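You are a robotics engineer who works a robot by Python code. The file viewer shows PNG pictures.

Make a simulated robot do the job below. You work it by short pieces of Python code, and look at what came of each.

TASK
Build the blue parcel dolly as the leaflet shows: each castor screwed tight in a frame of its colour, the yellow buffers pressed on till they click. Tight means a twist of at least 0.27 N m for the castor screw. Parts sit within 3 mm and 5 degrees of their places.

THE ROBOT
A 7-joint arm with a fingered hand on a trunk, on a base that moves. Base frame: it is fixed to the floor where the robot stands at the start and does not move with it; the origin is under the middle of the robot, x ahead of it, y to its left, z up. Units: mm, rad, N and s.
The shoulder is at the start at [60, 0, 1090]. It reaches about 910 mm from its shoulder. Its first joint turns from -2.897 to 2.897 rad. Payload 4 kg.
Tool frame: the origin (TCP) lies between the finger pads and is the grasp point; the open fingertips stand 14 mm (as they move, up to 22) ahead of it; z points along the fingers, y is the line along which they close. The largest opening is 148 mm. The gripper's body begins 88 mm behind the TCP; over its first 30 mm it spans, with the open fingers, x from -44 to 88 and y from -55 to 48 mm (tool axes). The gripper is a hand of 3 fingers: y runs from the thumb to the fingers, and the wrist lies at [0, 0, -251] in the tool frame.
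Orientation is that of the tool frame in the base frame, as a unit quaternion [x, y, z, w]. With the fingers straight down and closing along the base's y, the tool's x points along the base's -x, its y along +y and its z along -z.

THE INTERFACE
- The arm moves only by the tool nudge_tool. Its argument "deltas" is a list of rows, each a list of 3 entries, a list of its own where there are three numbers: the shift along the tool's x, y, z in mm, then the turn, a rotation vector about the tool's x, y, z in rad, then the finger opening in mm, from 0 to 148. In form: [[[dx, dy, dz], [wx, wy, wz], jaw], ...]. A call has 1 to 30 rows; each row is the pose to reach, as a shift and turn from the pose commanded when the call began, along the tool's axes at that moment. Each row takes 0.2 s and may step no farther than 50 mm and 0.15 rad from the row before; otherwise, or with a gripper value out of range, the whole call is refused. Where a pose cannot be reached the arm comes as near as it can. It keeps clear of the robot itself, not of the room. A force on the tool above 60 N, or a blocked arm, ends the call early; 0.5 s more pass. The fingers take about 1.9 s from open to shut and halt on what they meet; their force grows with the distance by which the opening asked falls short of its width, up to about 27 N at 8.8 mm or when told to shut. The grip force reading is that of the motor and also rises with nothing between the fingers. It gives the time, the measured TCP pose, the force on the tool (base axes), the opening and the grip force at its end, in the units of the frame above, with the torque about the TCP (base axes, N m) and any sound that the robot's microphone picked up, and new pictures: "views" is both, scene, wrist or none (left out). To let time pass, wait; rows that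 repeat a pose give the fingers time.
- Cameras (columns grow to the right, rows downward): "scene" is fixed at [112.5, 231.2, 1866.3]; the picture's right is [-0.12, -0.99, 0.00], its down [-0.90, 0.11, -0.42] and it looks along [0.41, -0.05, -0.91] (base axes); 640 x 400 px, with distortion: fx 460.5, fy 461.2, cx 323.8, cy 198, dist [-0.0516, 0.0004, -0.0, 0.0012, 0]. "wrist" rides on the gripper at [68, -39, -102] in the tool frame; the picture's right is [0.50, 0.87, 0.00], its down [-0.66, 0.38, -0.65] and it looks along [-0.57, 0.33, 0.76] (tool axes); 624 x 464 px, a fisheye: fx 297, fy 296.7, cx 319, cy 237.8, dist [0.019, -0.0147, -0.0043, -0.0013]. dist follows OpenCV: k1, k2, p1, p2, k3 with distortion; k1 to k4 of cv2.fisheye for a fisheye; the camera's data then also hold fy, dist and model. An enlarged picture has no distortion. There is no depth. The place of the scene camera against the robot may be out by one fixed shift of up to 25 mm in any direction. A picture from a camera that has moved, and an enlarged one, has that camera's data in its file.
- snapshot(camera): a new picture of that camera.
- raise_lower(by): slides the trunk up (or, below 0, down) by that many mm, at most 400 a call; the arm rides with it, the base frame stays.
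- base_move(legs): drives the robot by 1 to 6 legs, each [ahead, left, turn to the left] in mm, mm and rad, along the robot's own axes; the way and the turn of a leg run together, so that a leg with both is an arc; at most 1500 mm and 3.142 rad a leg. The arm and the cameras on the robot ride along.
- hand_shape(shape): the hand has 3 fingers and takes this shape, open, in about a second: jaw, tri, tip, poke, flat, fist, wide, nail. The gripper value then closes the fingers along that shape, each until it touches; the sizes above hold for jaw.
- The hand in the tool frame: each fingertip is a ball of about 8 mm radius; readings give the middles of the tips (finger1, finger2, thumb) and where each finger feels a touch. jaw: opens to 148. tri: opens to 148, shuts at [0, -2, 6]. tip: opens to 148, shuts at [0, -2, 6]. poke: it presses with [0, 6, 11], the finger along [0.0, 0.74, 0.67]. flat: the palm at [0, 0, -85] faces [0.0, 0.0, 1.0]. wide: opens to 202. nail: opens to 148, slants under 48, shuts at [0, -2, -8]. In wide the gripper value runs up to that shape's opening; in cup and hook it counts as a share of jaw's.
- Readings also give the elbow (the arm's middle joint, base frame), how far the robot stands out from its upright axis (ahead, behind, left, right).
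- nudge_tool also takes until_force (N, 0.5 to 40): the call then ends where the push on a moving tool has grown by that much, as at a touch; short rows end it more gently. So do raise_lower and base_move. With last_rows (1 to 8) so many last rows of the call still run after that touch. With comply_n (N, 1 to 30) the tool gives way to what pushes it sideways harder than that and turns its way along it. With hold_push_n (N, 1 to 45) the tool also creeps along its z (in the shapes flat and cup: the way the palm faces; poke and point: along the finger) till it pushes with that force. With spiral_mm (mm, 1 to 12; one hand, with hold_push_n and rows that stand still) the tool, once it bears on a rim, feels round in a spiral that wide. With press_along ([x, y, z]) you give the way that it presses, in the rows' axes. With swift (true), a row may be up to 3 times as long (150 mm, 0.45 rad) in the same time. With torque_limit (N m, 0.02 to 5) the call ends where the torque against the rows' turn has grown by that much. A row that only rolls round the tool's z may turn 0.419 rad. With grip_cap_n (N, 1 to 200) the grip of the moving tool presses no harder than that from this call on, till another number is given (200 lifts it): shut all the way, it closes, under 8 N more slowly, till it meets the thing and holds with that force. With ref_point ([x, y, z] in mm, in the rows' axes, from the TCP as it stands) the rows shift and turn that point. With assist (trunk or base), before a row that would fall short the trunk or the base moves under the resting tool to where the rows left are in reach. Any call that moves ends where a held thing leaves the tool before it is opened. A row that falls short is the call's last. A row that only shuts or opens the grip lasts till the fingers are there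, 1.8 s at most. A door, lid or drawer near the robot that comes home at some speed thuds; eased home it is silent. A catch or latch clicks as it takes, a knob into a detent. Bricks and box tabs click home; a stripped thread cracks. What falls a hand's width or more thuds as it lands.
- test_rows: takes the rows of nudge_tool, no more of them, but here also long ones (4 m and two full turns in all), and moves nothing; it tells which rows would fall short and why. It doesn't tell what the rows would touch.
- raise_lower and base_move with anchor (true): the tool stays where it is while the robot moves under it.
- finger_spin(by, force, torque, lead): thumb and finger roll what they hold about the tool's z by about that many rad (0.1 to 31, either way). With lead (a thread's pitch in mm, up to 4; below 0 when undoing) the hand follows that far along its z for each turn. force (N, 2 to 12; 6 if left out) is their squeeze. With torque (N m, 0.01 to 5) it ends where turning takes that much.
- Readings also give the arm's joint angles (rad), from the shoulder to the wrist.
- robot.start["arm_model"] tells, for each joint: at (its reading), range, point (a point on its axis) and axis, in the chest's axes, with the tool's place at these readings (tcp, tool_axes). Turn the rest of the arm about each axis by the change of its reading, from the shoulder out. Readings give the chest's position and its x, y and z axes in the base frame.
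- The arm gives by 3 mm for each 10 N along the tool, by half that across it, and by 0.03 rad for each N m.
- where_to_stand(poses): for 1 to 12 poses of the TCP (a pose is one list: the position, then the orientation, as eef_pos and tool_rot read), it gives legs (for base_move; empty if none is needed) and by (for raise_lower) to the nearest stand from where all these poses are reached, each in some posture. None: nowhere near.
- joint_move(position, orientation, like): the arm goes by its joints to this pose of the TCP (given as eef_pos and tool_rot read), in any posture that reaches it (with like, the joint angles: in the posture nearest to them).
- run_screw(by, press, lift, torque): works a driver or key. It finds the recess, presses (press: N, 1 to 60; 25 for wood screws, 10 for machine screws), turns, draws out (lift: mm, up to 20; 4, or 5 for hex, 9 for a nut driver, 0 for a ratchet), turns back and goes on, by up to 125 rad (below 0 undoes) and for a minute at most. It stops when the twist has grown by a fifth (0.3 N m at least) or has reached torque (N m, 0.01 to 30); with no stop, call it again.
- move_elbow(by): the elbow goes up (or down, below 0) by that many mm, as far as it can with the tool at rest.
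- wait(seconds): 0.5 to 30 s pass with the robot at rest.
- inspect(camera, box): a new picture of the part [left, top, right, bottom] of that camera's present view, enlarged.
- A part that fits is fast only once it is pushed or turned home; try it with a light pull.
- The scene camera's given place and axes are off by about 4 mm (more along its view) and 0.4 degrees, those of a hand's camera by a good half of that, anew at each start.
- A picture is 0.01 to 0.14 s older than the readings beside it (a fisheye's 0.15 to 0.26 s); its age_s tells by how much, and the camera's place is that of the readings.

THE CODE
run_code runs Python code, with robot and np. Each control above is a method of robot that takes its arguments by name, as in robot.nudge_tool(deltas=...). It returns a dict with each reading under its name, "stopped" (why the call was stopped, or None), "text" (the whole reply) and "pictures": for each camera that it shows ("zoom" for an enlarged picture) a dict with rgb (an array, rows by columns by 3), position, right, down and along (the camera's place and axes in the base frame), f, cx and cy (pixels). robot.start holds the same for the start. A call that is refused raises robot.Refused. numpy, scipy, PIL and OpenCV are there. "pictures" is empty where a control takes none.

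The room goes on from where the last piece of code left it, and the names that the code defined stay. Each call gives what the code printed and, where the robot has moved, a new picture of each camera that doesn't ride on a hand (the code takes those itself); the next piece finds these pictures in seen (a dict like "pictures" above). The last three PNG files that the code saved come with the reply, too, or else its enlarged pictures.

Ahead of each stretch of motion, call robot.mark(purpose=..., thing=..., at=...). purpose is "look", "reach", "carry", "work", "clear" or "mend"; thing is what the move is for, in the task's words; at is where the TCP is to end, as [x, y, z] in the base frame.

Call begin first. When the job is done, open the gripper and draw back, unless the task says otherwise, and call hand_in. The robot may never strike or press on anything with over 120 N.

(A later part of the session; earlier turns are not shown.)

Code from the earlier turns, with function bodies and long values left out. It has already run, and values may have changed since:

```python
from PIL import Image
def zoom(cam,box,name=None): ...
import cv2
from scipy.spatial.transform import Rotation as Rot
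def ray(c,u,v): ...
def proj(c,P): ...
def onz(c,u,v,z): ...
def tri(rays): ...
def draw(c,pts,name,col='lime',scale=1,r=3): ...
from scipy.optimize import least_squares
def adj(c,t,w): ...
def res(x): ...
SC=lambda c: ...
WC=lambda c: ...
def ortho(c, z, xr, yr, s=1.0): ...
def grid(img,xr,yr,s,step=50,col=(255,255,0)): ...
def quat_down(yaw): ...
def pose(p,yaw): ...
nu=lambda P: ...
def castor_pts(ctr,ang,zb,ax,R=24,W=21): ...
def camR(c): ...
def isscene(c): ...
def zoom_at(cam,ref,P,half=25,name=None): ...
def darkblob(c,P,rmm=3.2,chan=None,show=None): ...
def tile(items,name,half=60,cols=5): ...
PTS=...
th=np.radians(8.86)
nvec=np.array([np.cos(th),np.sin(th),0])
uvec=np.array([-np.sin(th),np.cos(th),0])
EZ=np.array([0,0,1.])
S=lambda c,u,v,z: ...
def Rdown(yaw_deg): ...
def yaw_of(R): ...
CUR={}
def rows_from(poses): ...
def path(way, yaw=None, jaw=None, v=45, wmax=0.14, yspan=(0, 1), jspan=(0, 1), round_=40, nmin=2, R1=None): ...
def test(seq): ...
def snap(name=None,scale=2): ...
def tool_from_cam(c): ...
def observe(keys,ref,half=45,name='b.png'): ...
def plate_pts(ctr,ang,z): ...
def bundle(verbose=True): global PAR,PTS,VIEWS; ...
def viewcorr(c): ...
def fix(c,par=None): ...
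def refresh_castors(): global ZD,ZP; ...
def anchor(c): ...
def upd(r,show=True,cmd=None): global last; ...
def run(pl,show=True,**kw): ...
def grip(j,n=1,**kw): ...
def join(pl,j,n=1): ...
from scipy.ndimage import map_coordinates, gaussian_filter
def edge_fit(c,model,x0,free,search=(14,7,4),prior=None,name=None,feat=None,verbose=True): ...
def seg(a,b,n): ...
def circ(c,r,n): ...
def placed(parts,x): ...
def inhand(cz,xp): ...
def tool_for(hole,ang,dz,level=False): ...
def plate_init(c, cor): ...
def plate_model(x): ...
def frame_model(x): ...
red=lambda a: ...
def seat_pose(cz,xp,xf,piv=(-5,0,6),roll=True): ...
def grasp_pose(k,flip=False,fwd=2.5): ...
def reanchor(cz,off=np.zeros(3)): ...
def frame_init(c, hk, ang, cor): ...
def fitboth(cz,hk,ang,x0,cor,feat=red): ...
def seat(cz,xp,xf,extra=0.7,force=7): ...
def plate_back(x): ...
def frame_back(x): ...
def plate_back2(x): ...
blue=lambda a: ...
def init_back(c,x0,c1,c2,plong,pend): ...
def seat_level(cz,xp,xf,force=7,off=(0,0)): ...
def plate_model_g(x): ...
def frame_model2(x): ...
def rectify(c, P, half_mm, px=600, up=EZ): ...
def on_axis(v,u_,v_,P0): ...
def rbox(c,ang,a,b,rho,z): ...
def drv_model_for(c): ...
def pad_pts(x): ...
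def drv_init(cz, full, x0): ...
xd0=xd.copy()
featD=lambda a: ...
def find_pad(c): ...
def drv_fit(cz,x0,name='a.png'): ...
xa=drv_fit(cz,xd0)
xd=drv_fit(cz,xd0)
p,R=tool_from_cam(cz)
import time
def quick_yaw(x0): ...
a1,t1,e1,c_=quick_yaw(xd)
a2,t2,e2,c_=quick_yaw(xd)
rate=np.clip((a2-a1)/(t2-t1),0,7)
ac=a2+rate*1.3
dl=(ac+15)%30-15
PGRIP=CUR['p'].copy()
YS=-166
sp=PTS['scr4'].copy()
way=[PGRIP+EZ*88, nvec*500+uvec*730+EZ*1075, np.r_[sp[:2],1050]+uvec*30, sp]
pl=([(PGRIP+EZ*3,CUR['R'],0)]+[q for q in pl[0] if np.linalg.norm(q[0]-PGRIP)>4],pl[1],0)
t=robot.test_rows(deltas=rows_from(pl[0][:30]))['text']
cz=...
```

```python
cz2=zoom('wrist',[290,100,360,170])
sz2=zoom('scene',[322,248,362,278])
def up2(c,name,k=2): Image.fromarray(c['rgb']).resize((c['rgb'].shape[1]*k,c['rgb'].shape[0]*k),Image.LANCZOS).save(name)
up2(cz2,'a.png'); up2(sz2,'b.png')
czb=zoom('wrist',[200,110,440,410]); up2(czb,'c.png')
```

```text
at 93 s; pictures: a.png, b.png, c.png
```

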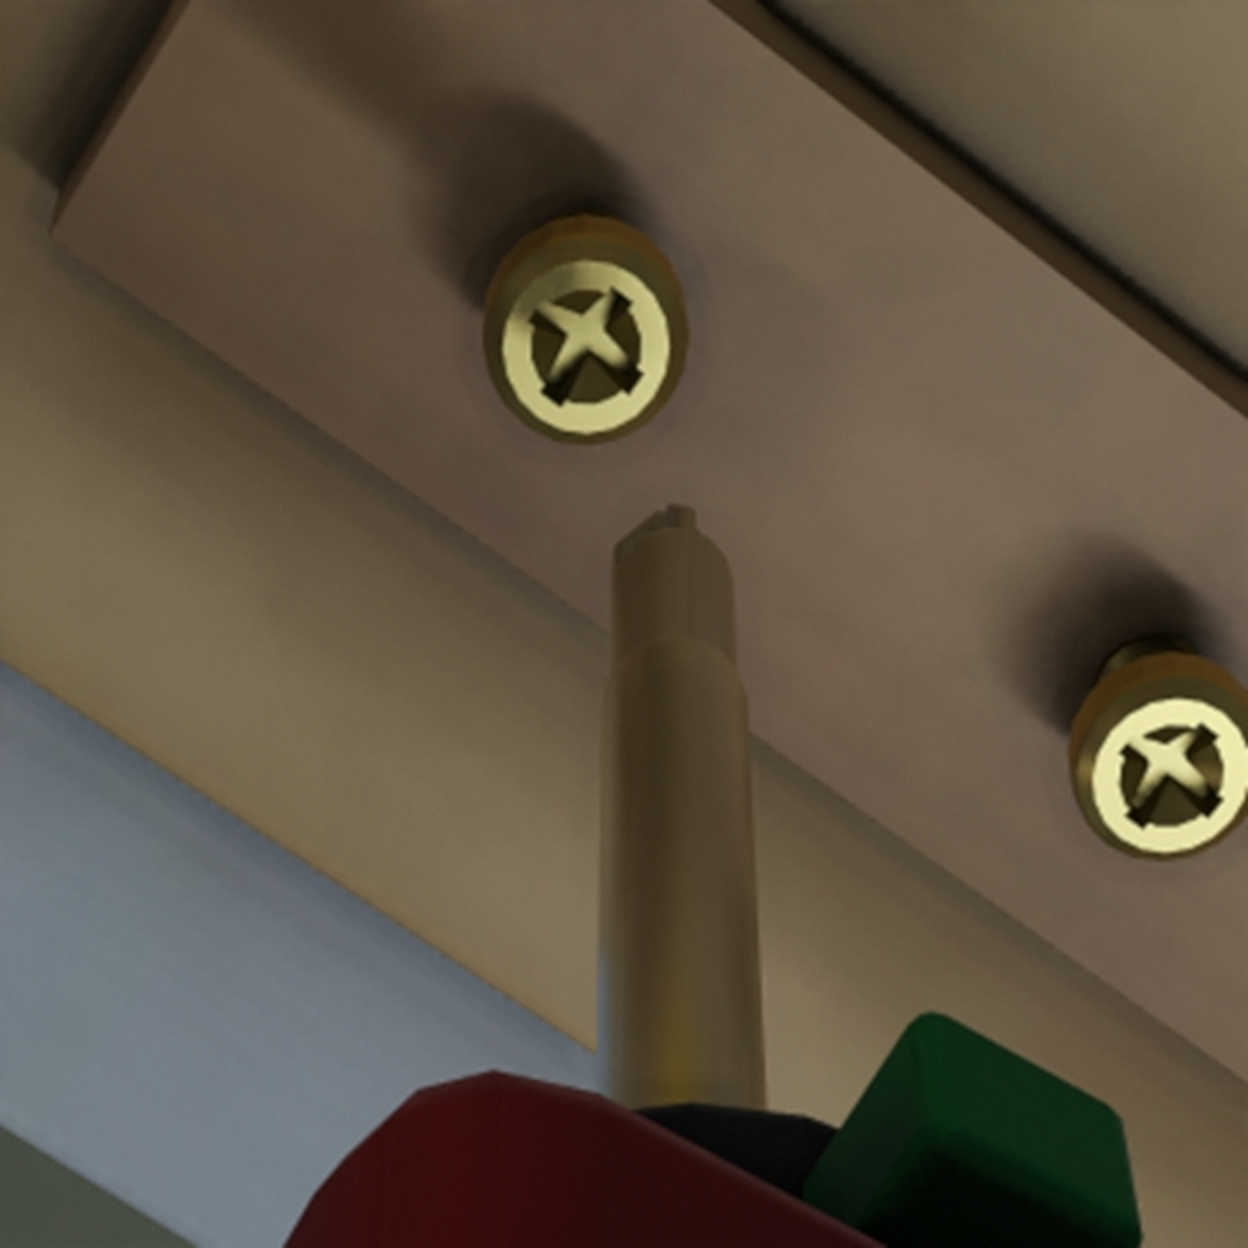

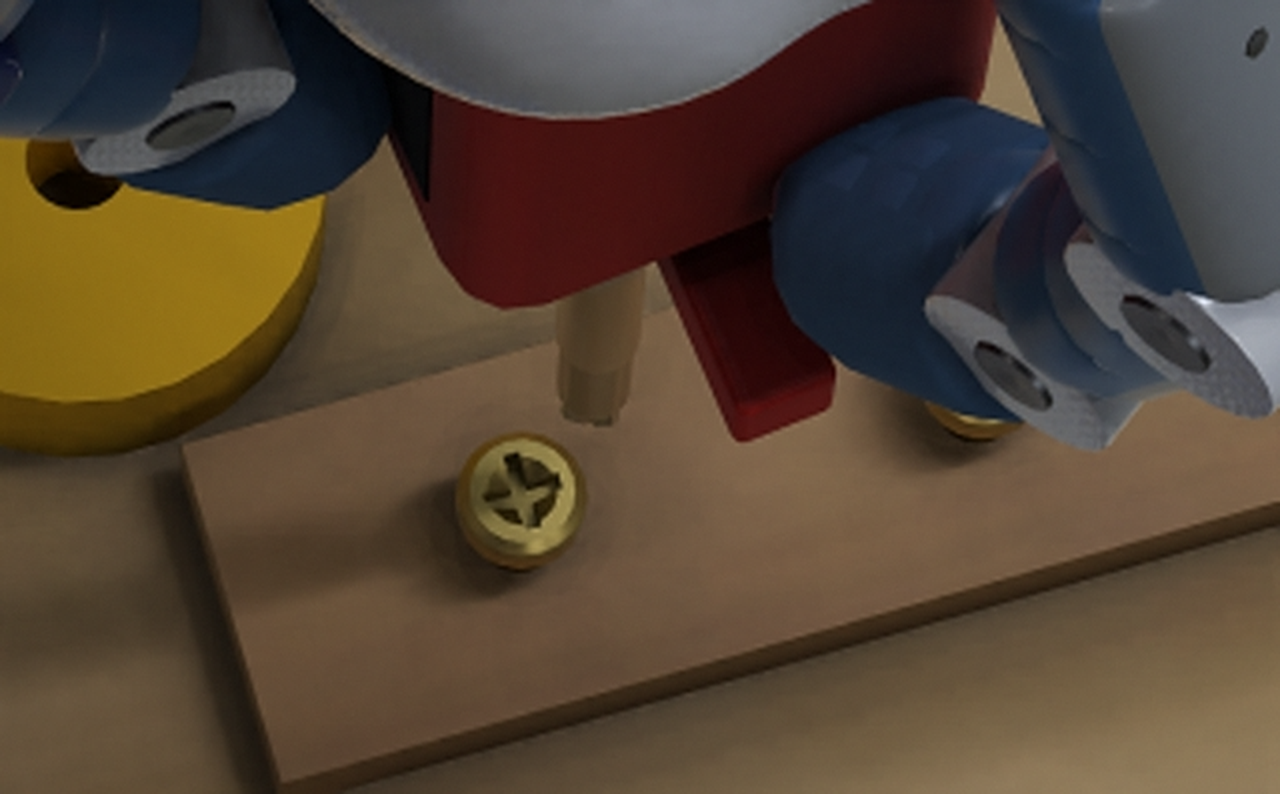

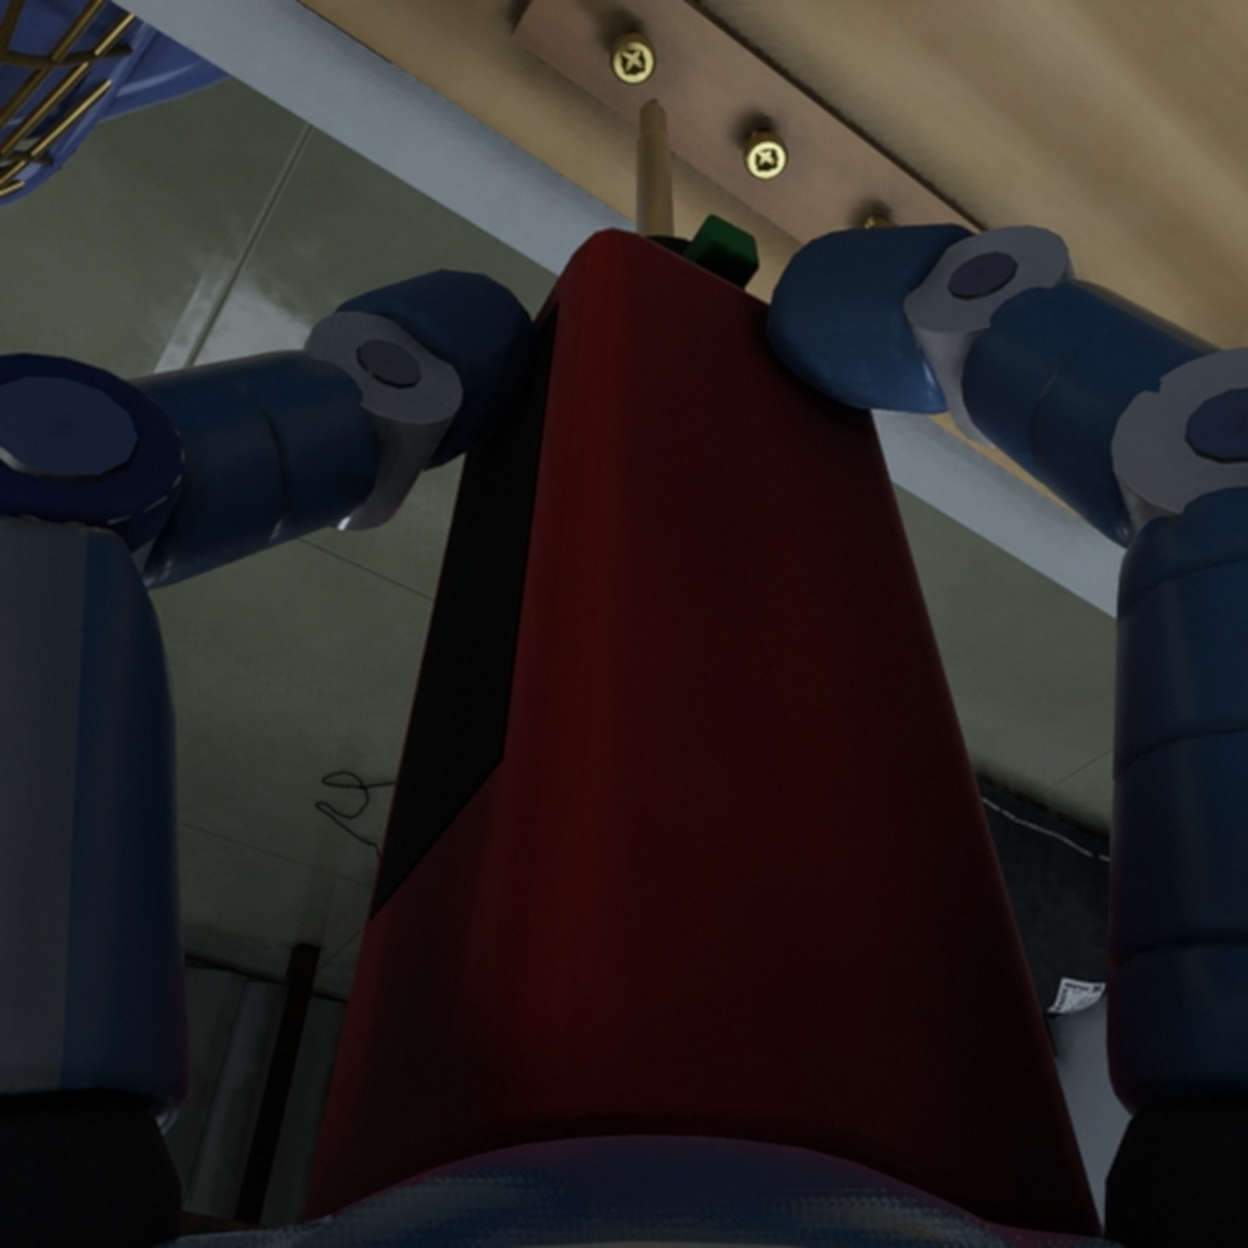

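```python
h2=lambda u,v:((u-.5)/2,(v-.5)/2)
Ps,e=tri([ray(fix(cz2),*h2(586,347)),ray(fix(sz2),*h2(522,490))]); print('screw',Ps,e,PTS['scr4'])
Pt,e=tri([ray(fix(cz2),*h2(673,522)),ray(fix(sz2),*h2(593,412))]); print('tip',Pt,e)
p,R=tool_from_cam(cz2); print('tip-screw',Pt-Ps,'tip in tool',R.inv().apply(Pt-p))
print('screw by wrist at known z',S(cz2,*h2(586,347),PTS['scr4'][2]))
def line_fit(c,a,b,feat,n=40,sr=6):
    a=np.array(a,float);b=np.array(b,float); img=gaussian_filter(feat(c['rgb'].astype(float)),1)
    t=(b-a)/np.linalg.norm(b-a); nn=np.array([-t[1],t[0]]); s=np.arange(-sr,sr+.01,.1); D=[]
    for q in np.linspace(0,1,n):
        G=a+(b-a)*q+s[:,None]*nn; pr=map_coordinates(img,[G[:,1],G[:,0]],order=3); g=np.abs(pr[10:]-pr[:-10]); i=np.argmax(g)
        D.append(ray(fix(c),*G[i+5])[1])
    D=np.array(D)
    for _ in range(3):
        N=np.linalg.svd(D)[2][-1]; e=np.abs(D@N); D=D[e<=max(np.percentile(e,85),1e-5)]
    return N
def body_axis(c,L,Rr):
    nL=line_fit(c,*L,featD); nR=line_fit(c,*Rr,featD); d=np.cross(nL,nR); d/=np.linalg.norm(d); return d*np.sign(-d[2]),nL,nR
ax,nL,nR=body_axis(czb,[h2(360,960),h2(312,1190)],[h2(880,440),h2(1090,1170)])
print('axis',ax*57.3,R.inv().apply(ax)*57.3)
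nP=line_fit(czb,h2(555,330),h2(505,740),lambda a:a[...,0]); d=np.cross(nP,nR); d/=np.linalg.norm(d); d*=np.sign(-d[2]); print(R.inv().apply(d)*57.3)
nQ=line_fit(czb,h2(462,475),h2(374,895),lambda a:a[...,1]); d=np.cross(nQ,nR); d/=np.linalg.norm(d); d*=np.sign(-d[2]); print(R.inv().apply(d)*57.3)
```

```text
screw [405.17 164.45 882.28] [0.23, 0.23] [406.35 163.92 878.  ]
tip [405.95 159.18 899.16] [0.43, 0.43]
tip-screw [ 0.79 -5.27 16.88] tip in tool [  1.59   6.39 129.91]
screw by wrist at known z [404.17 163.68 878.  ]
axis [  0.2   -0.94 -57.29] [-0.09  0.91 57.29]
[-0.33  1.21 57.29]
[-0.23  1.09 57.29]
at 93 s; pictures: none, as the robot has not moved
```

```python
TIP=np.array([1.6,6.4,129.9]); TIPPIX=ray(cz2,*h2(673,522))[1]@camR(cz2)
def shift(d,n=3,show=True,**kw):
    p0=CUR['p'].copy(); R0=CUR['R']; d=np.array(d,float)
    S_=[1] if n==1 else [0.5-0.5*np.cos(np.pi*(i+1)/n) for i in range(n)]
    return run(([(p0+d*s,R0,CUR['jaw']) for s in S_],CUR['yaw'],CUR['jaw']),show=show,**kw)
robot.mark(purpose='reach',thing='castor screw',at=[float(a) for a in CUR['p']+[-0.8,5.3,-12]])
r=shift([-0.8,5.3,-11.5])
cz2=zoom('wrist',[290,100,360,170]); sz2=zoom('scene',[322,248,362,278])
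up2(cz2,'a.png'); up2(sz2,'b.png')
```

```text
clock: 93.8
eef_pos: [403.5, 168.5, 1019.6]
wrist_force: [0.2, -0.4, -2.9]
wrist_torque: [0.04, -0.03, 0.0]
opening: 39.3
grasp_force: 26.5
fingertips: [[25.3, 12.9, 5.2], [-26.4, 14.6, 4.7], [-0.3, -21.5, 3.7]]
touch: [[21.3, 12.9, 4.8], [-20.3, 13.8, 5.6], [-0.6, -17.6, 4.1]]
joint angles: [0.035, 0.585, -0.997, 1.895, 0.59, 0.984, 0.028]
yaw meas -166.11 tilt [ 0.14 -0.21] meas-cmd [-2.05 -0.72  1.1 ] stopped None
at 94 s; pictures: scene, a.png, b.png
```

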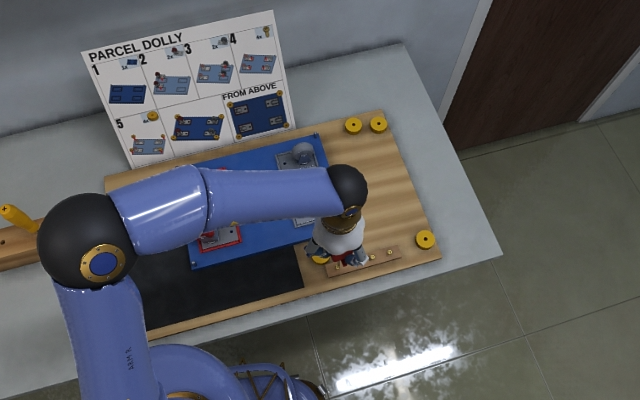

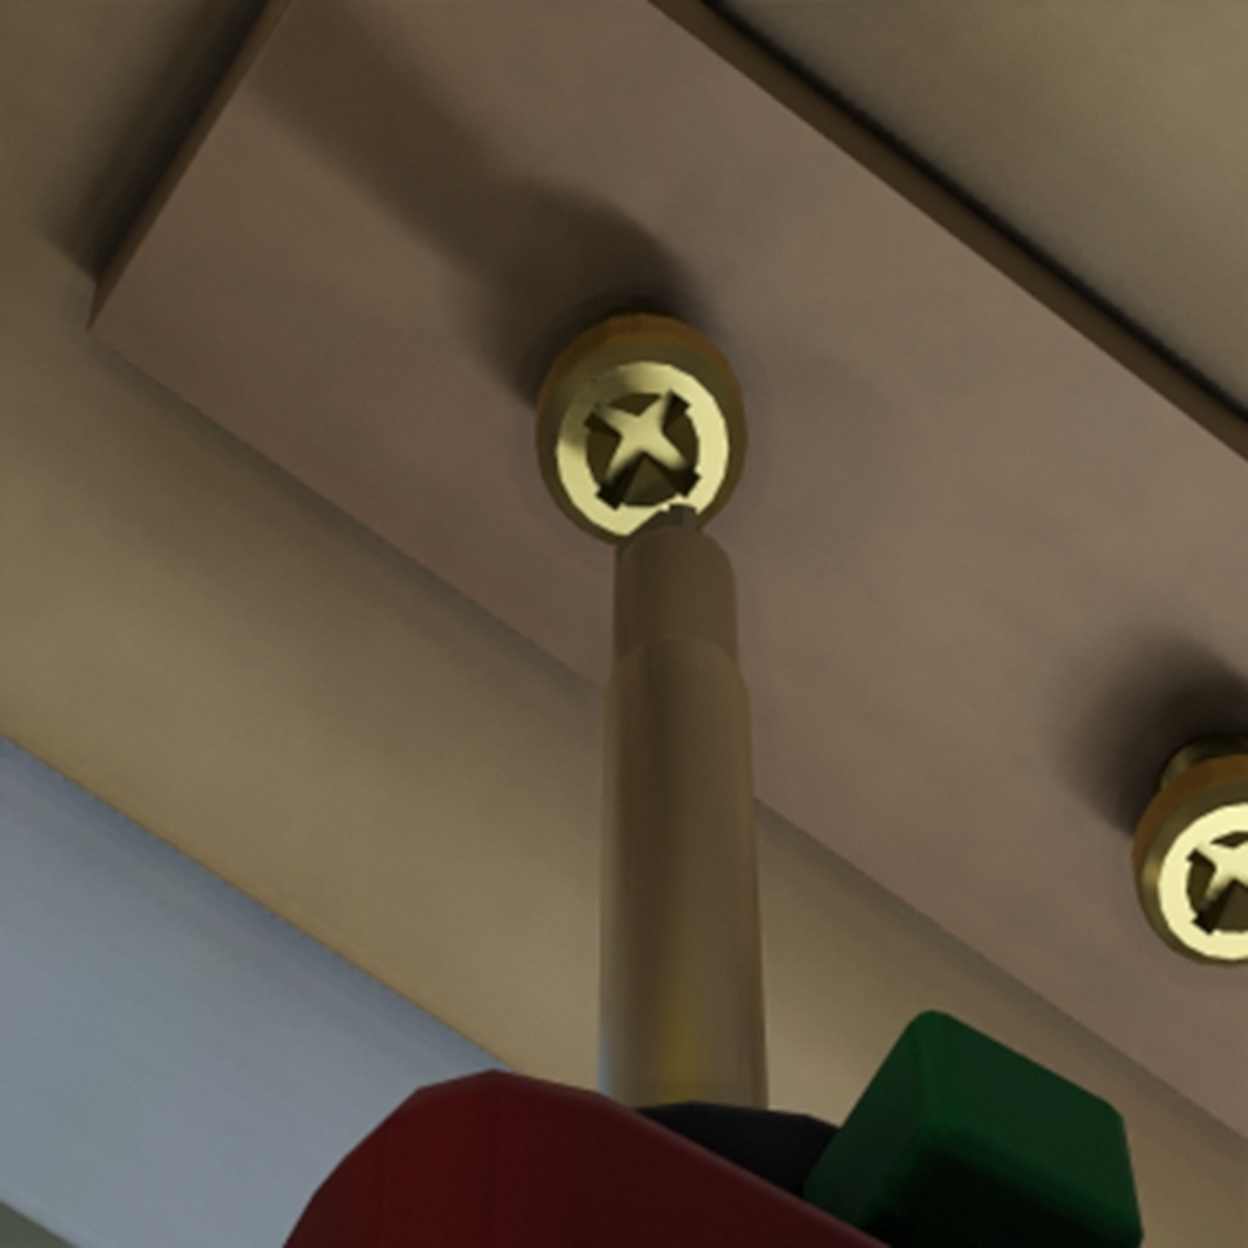

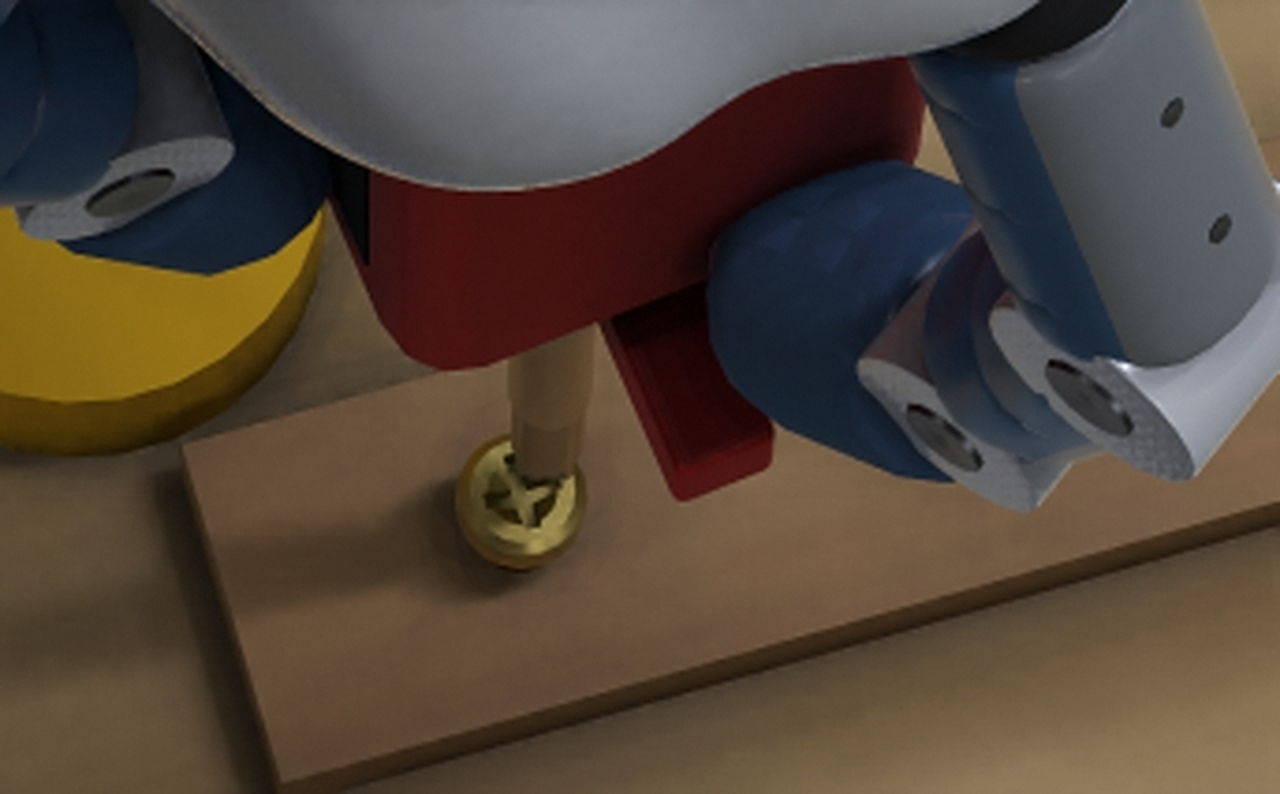

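```python
Ps,e=tri([ray(fix(cz2),*h2(643,450)),ray(fix(sz2),*h2(522,490))]); print('screw',Ps,e)
Pt,e=tri([ray(fix(cz2),*h2(674,522)),ray(fix(sz2),*h2(545,471))]); print('tip',Pt,e)
p,R=tool_from_cam(cz2); print('tip-screw',Pt-Ps,'tip in tool',R.inv().apply(Pt-p),p)
```

```text
screw [406.48 163.86 878.13] [0.09, 0.09]
tip [406.27 161.94 883.91] [0.33, 0.33]
tip-screw [-0.21 -1.92  5.78] tip in tool [  0.31   6.55 134.24] [ 404.17  168.76 1018.12]
at 94 s; pictures: none, as the robot has not moved
```

```python
r=shift([0.2,1.9,0],n=1,show=False); print(r['eef_pos'])
robot.mark(purpose='work',thing='castor screw',at=[float(a) for a in CUR['p']+EZ*12])
def screw(**kw):
    r=robot.run_screw(**kw); upd(r); return r
r=screw(by=6.0,press=6,lift=20)
cz2=zoom('wrist',[290,90,360,160]); sz2=zoom('scene',[322,245,362,275])
up2(cz2,'a.png'); up2(sz2,'b.png')
```

```text
[402.7, 170.9, 1019.6]
clock: 178.9
eef_pos: [403.0, 162.3, 1011.6]
wrist_force: [0.1, -0.9, -2.5]
wrist_torque: [0.01, 0.01, 0.02]
opening: 40.1
grasp_force: 26.7
fingertips: [[25.6, 12.6, 5.1], [-25.9, 11.4, 4.6], [0.7, -21.6, 3.0]]
touch: [[21.5, 12.2, 4.5], [-20.9, 11.7, 4.9], [-0.1, -16.1, 3.3]]
joint angles: [0.113, 0.592, -0.923, 1.864, 0.574, 0.995, 0.033]
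turned: 0.0
stopped: the bit has found no recess
yaw meas -165.99 tilt [-0.04  1.26] meas-cmd None stopped the bit has found no recess
at 179 s; pictures: scene, a.png, b.png
```

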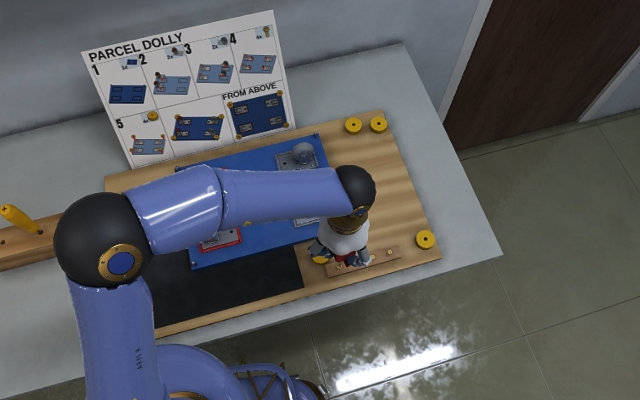

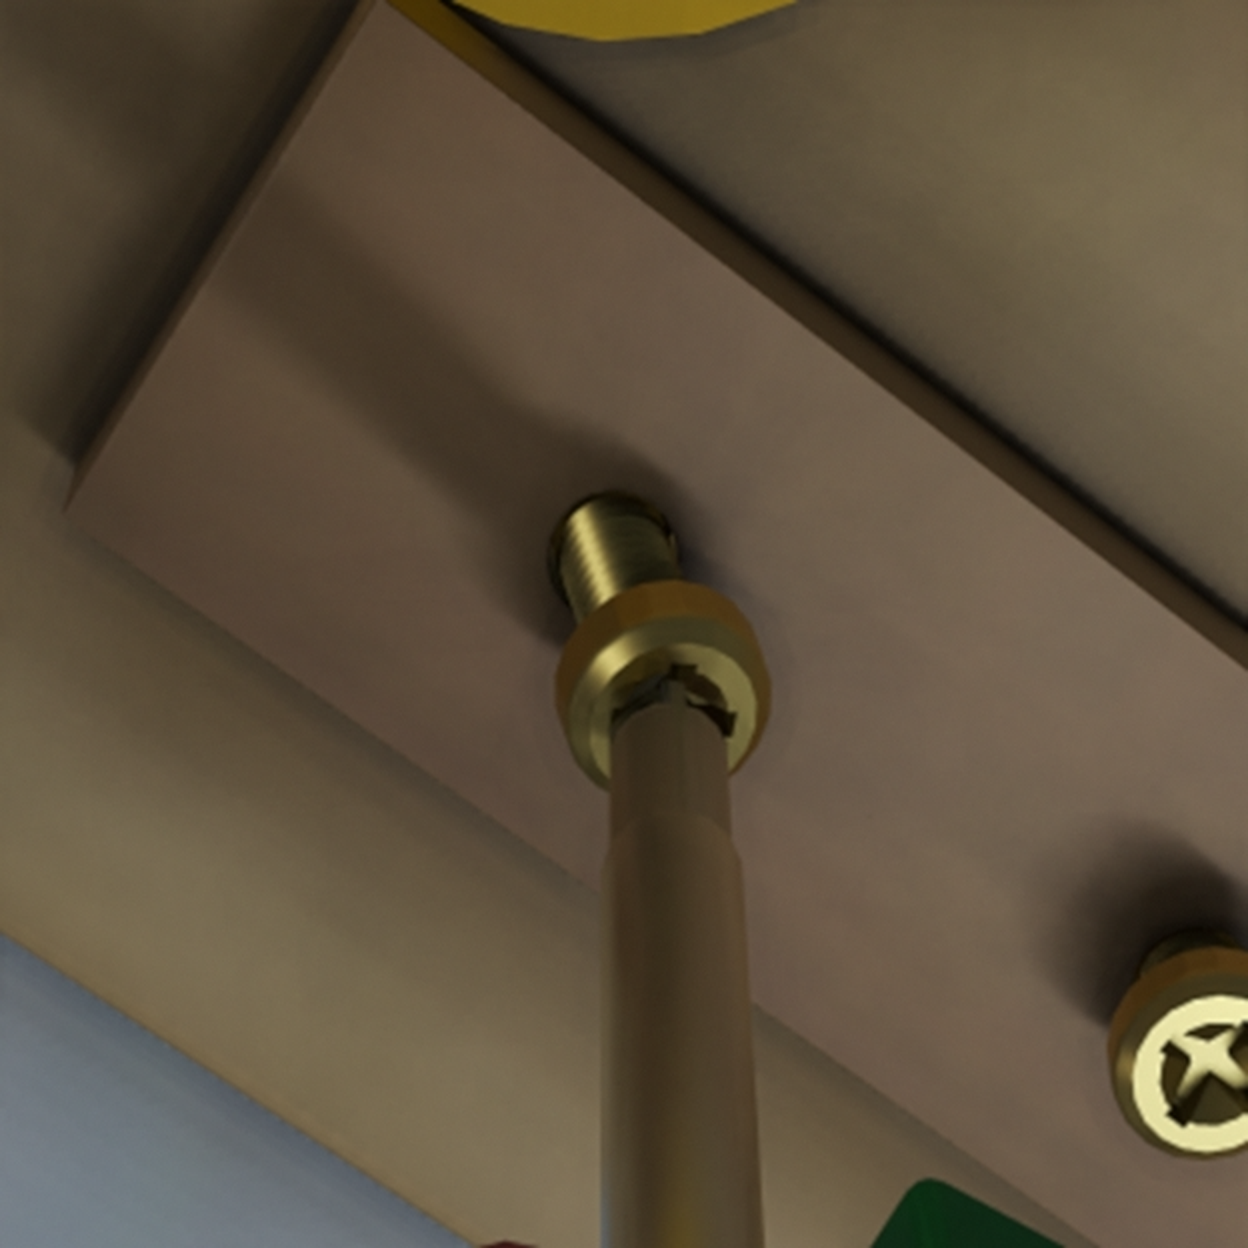

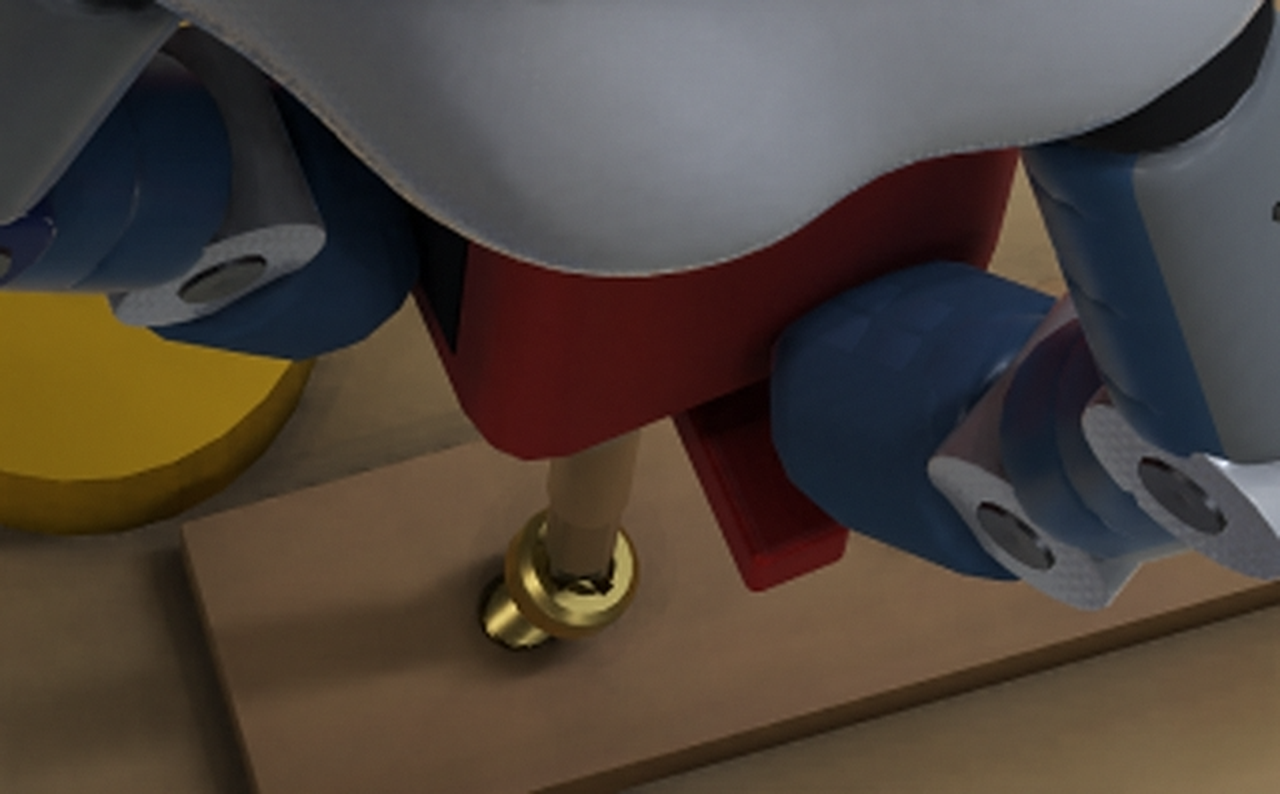

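```python
Ph,e=tri([ray(fix(cz2),*h2(613,553)),ray(fix(sz2),*h2(519,611))]); print('hole',Ph,e)
Ps,e=tri([ray(fix(cz2),*h2(671,722)),ray(fix(sz2),*h2(581,566))]); print('head',Ps,e)
p,R=tool_from_cam(cz2); print('head-hole',Ps-Ph,'head in tool',R.inv().apply(Ps-p),p,R.as_matrix()[:,2]*57.3)
czb=zoom('wrist',[200,110,440,410]); up2(czb,'c.png')
ax,nL,nR=body_axis(czb,[h2(360,960),h2(312,1190)],[h2(880,440),h2(1090,1170)])
print('axis',ax*57.3,R.inv().apply(ax)*57.3)
```

```text
hole [406.65 163.92 865.33] [0.14, 0.14]
head [405.83 159.1  879.48] [0.06, 0.06]
head-hole [-0.82 -4.82 14.15] head in tool [ -0.11   7.07 132.77] [ 404.41  163.22 1012.37] [ -0.08   1.19 -57.29]
axis [  0.45   0.69 -57.29] [ 0.39  0.62 57.3 ]
at 179 s; pictures: c.png
```

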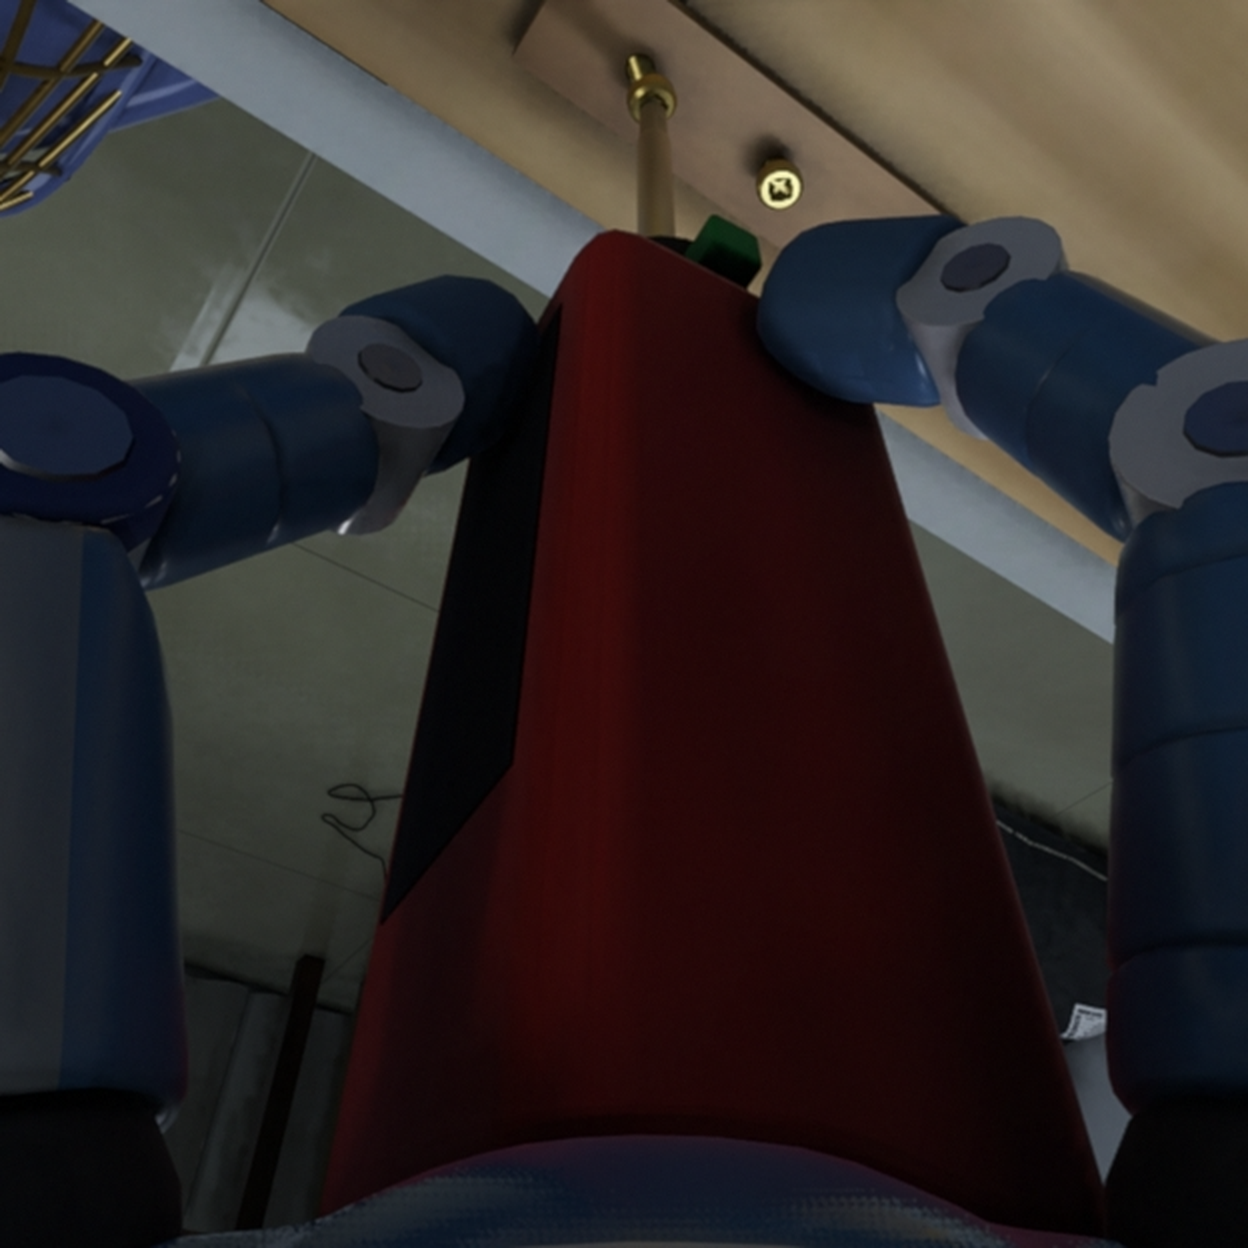

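```python
TIP=np.array([0.0,6.8,134.2]); AXT=np.array([0.39,0.62,57.3])/57.3
def Rdrv(yaw):
    R=Rdown(yaw); a=R.apply(AXT); a/=np.linalg.norm(a); w=np.cross(a,-EZ); return Rot.from_rotvec(w)*R
def tip_now(): return CUR['p']+CUR['R'].apply(TIP)
reanchor(cz2); t0=tip_now(); R1_=Rdrv(YS); R0=CUR['R']; dR=(R1_*R0.inv()).as_rotvec()
robot.mark(purpose='mend',thing='castor screw',at=[float(a) for a in t0+[0.8,4.8,-2]-R1_.apply(TIP)])
poses=[]
for s,q in [(0.3,0),(0.7,0),(1,0),(1,1),(1,2),(1,3),(1,4),(1,5),(1,6)]:
    Rs=Rot.from_rotvec(dR*s)*R0; poses.append((t0+np.array([0.8,5.0,0])*s-EZ*q-Rs.apply(TIP),Rs,0))
r=run((poses,YS,0),until_force=3); CUR['R']=R1_
cz2=zoom('wrist',[290,90,360,160]); sz2=zoom('scene',[322,245,362,275])
up2(cz2,'a.png'); up2(sz2,'b.png')
```

```text
clock: 181.1
eef_pos: [404.2, 169.5, 1010.0]
wrist_force: [0.0, -0.6, -2.3]
wrist_torque: [0.01, 0.04, -0.04]
opening: 40.1
grasp_force: 27.0
fingertips: [[25.6, 12.6, 5.1], [-25.9, 11.4, 4.6], [0.7, -21.6, 3.0]]
touch: [[21.4, 11.8, 5.1], [-21.0, 11.5, 5.1], [-0.1, -16.3, 2.8]]
joint angles: [0.082, 0.586, -0.93, 1.887, 0.564, 0.972, 0.054]
stopped in row 8: the force on the tool changed by as much as was asked; the commanded pose now lies on the row's line, as far along as the tool got
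yaw meas -165.99 tilt [-0.54  0.63] meas-cmd [-2.11 -0.41  3.68] stopped stopped in row 8: the force on the tool changed by as much as was asked; the commanded pose now lies on the row's line, as far along as the tool got
at 181 s; pictures: scene, a.png, b.png
```

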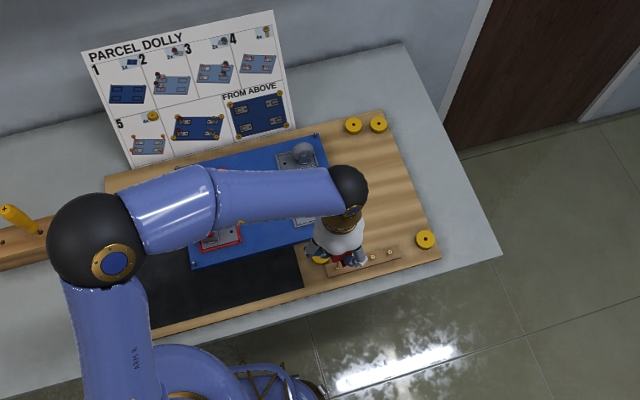

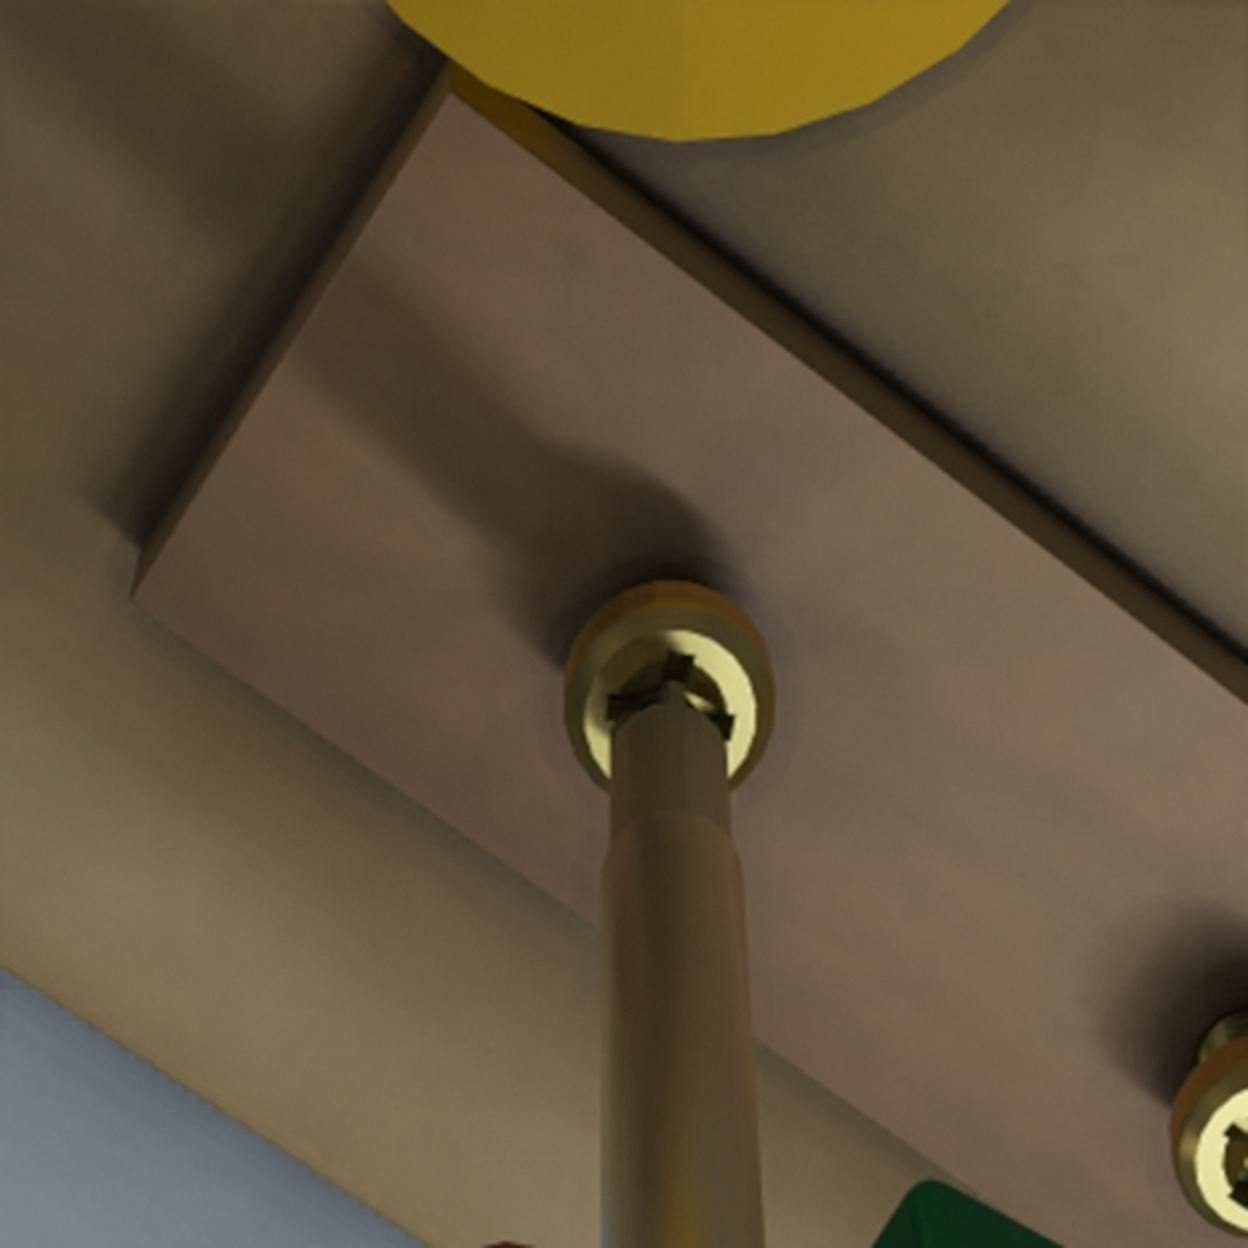

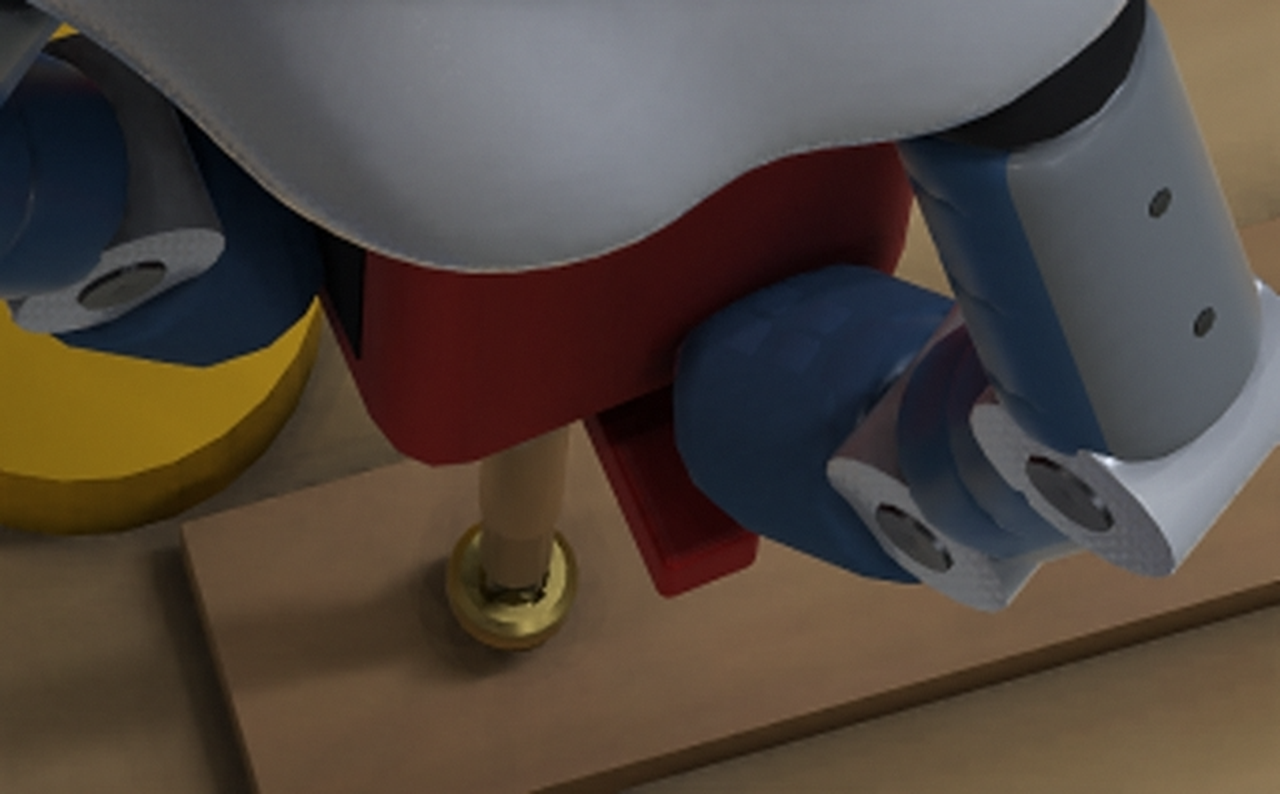

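```python
reanchor(cz2); CUR['R']=R1_
p,R=tool_from_cam(cz2)
Ps,e=tri([ray(fix(cz2),*h2(670,716)),ray(fix(sz2),*h2(513,570))]); print('head',Ps,e,R.inv().apply(Ps-p))
robot.mark(purpose='carry',thing='castor screw',at=[float(a) for a in PTS['hGN']+EZ*158-R1_.apply(TIP*[1,1,0])])
r=shift([0,0,38],n=6)
cz2=zoom('wrist',[290,90,360,160]); sz2=zoom('scene',[322,238,362,278])
up2(cz2,'a.png'); up2(sz2,'b.png')
```

```text
head [405.91 164.97 880.04] [0.21, 0.21] [  1.21   6.38 129.11]
clock: 182.5
eef_pos: [405.0, 169.6, 1048.1]
wrist_force: [0.5, 0.2, -3.3]
wrist_torque: [0.02, -0.02, 0.0]
opening: 40.1
grasp_force: 27.3
fingertips: [[25.6, 12.6, 5.1], [-25.9, 11.4, 4.6], [0.7, -21.6, 3.0]]
touch: [[20.7, 11.4, 4.7], [-21.5, 12.1, 5.2], [0.1, -15.9, 2.6]]
joint angles: [0.045, 0.525, -0.977, 1.841, 0.496, 1.056, 0.108]
yaw meas -165.99 tilt [-0.51  0.4 ] meas-cmd [ 0.4  -0.08  0.88] stopped None
at 183 s; pictures: scene, a.png, b.png
```

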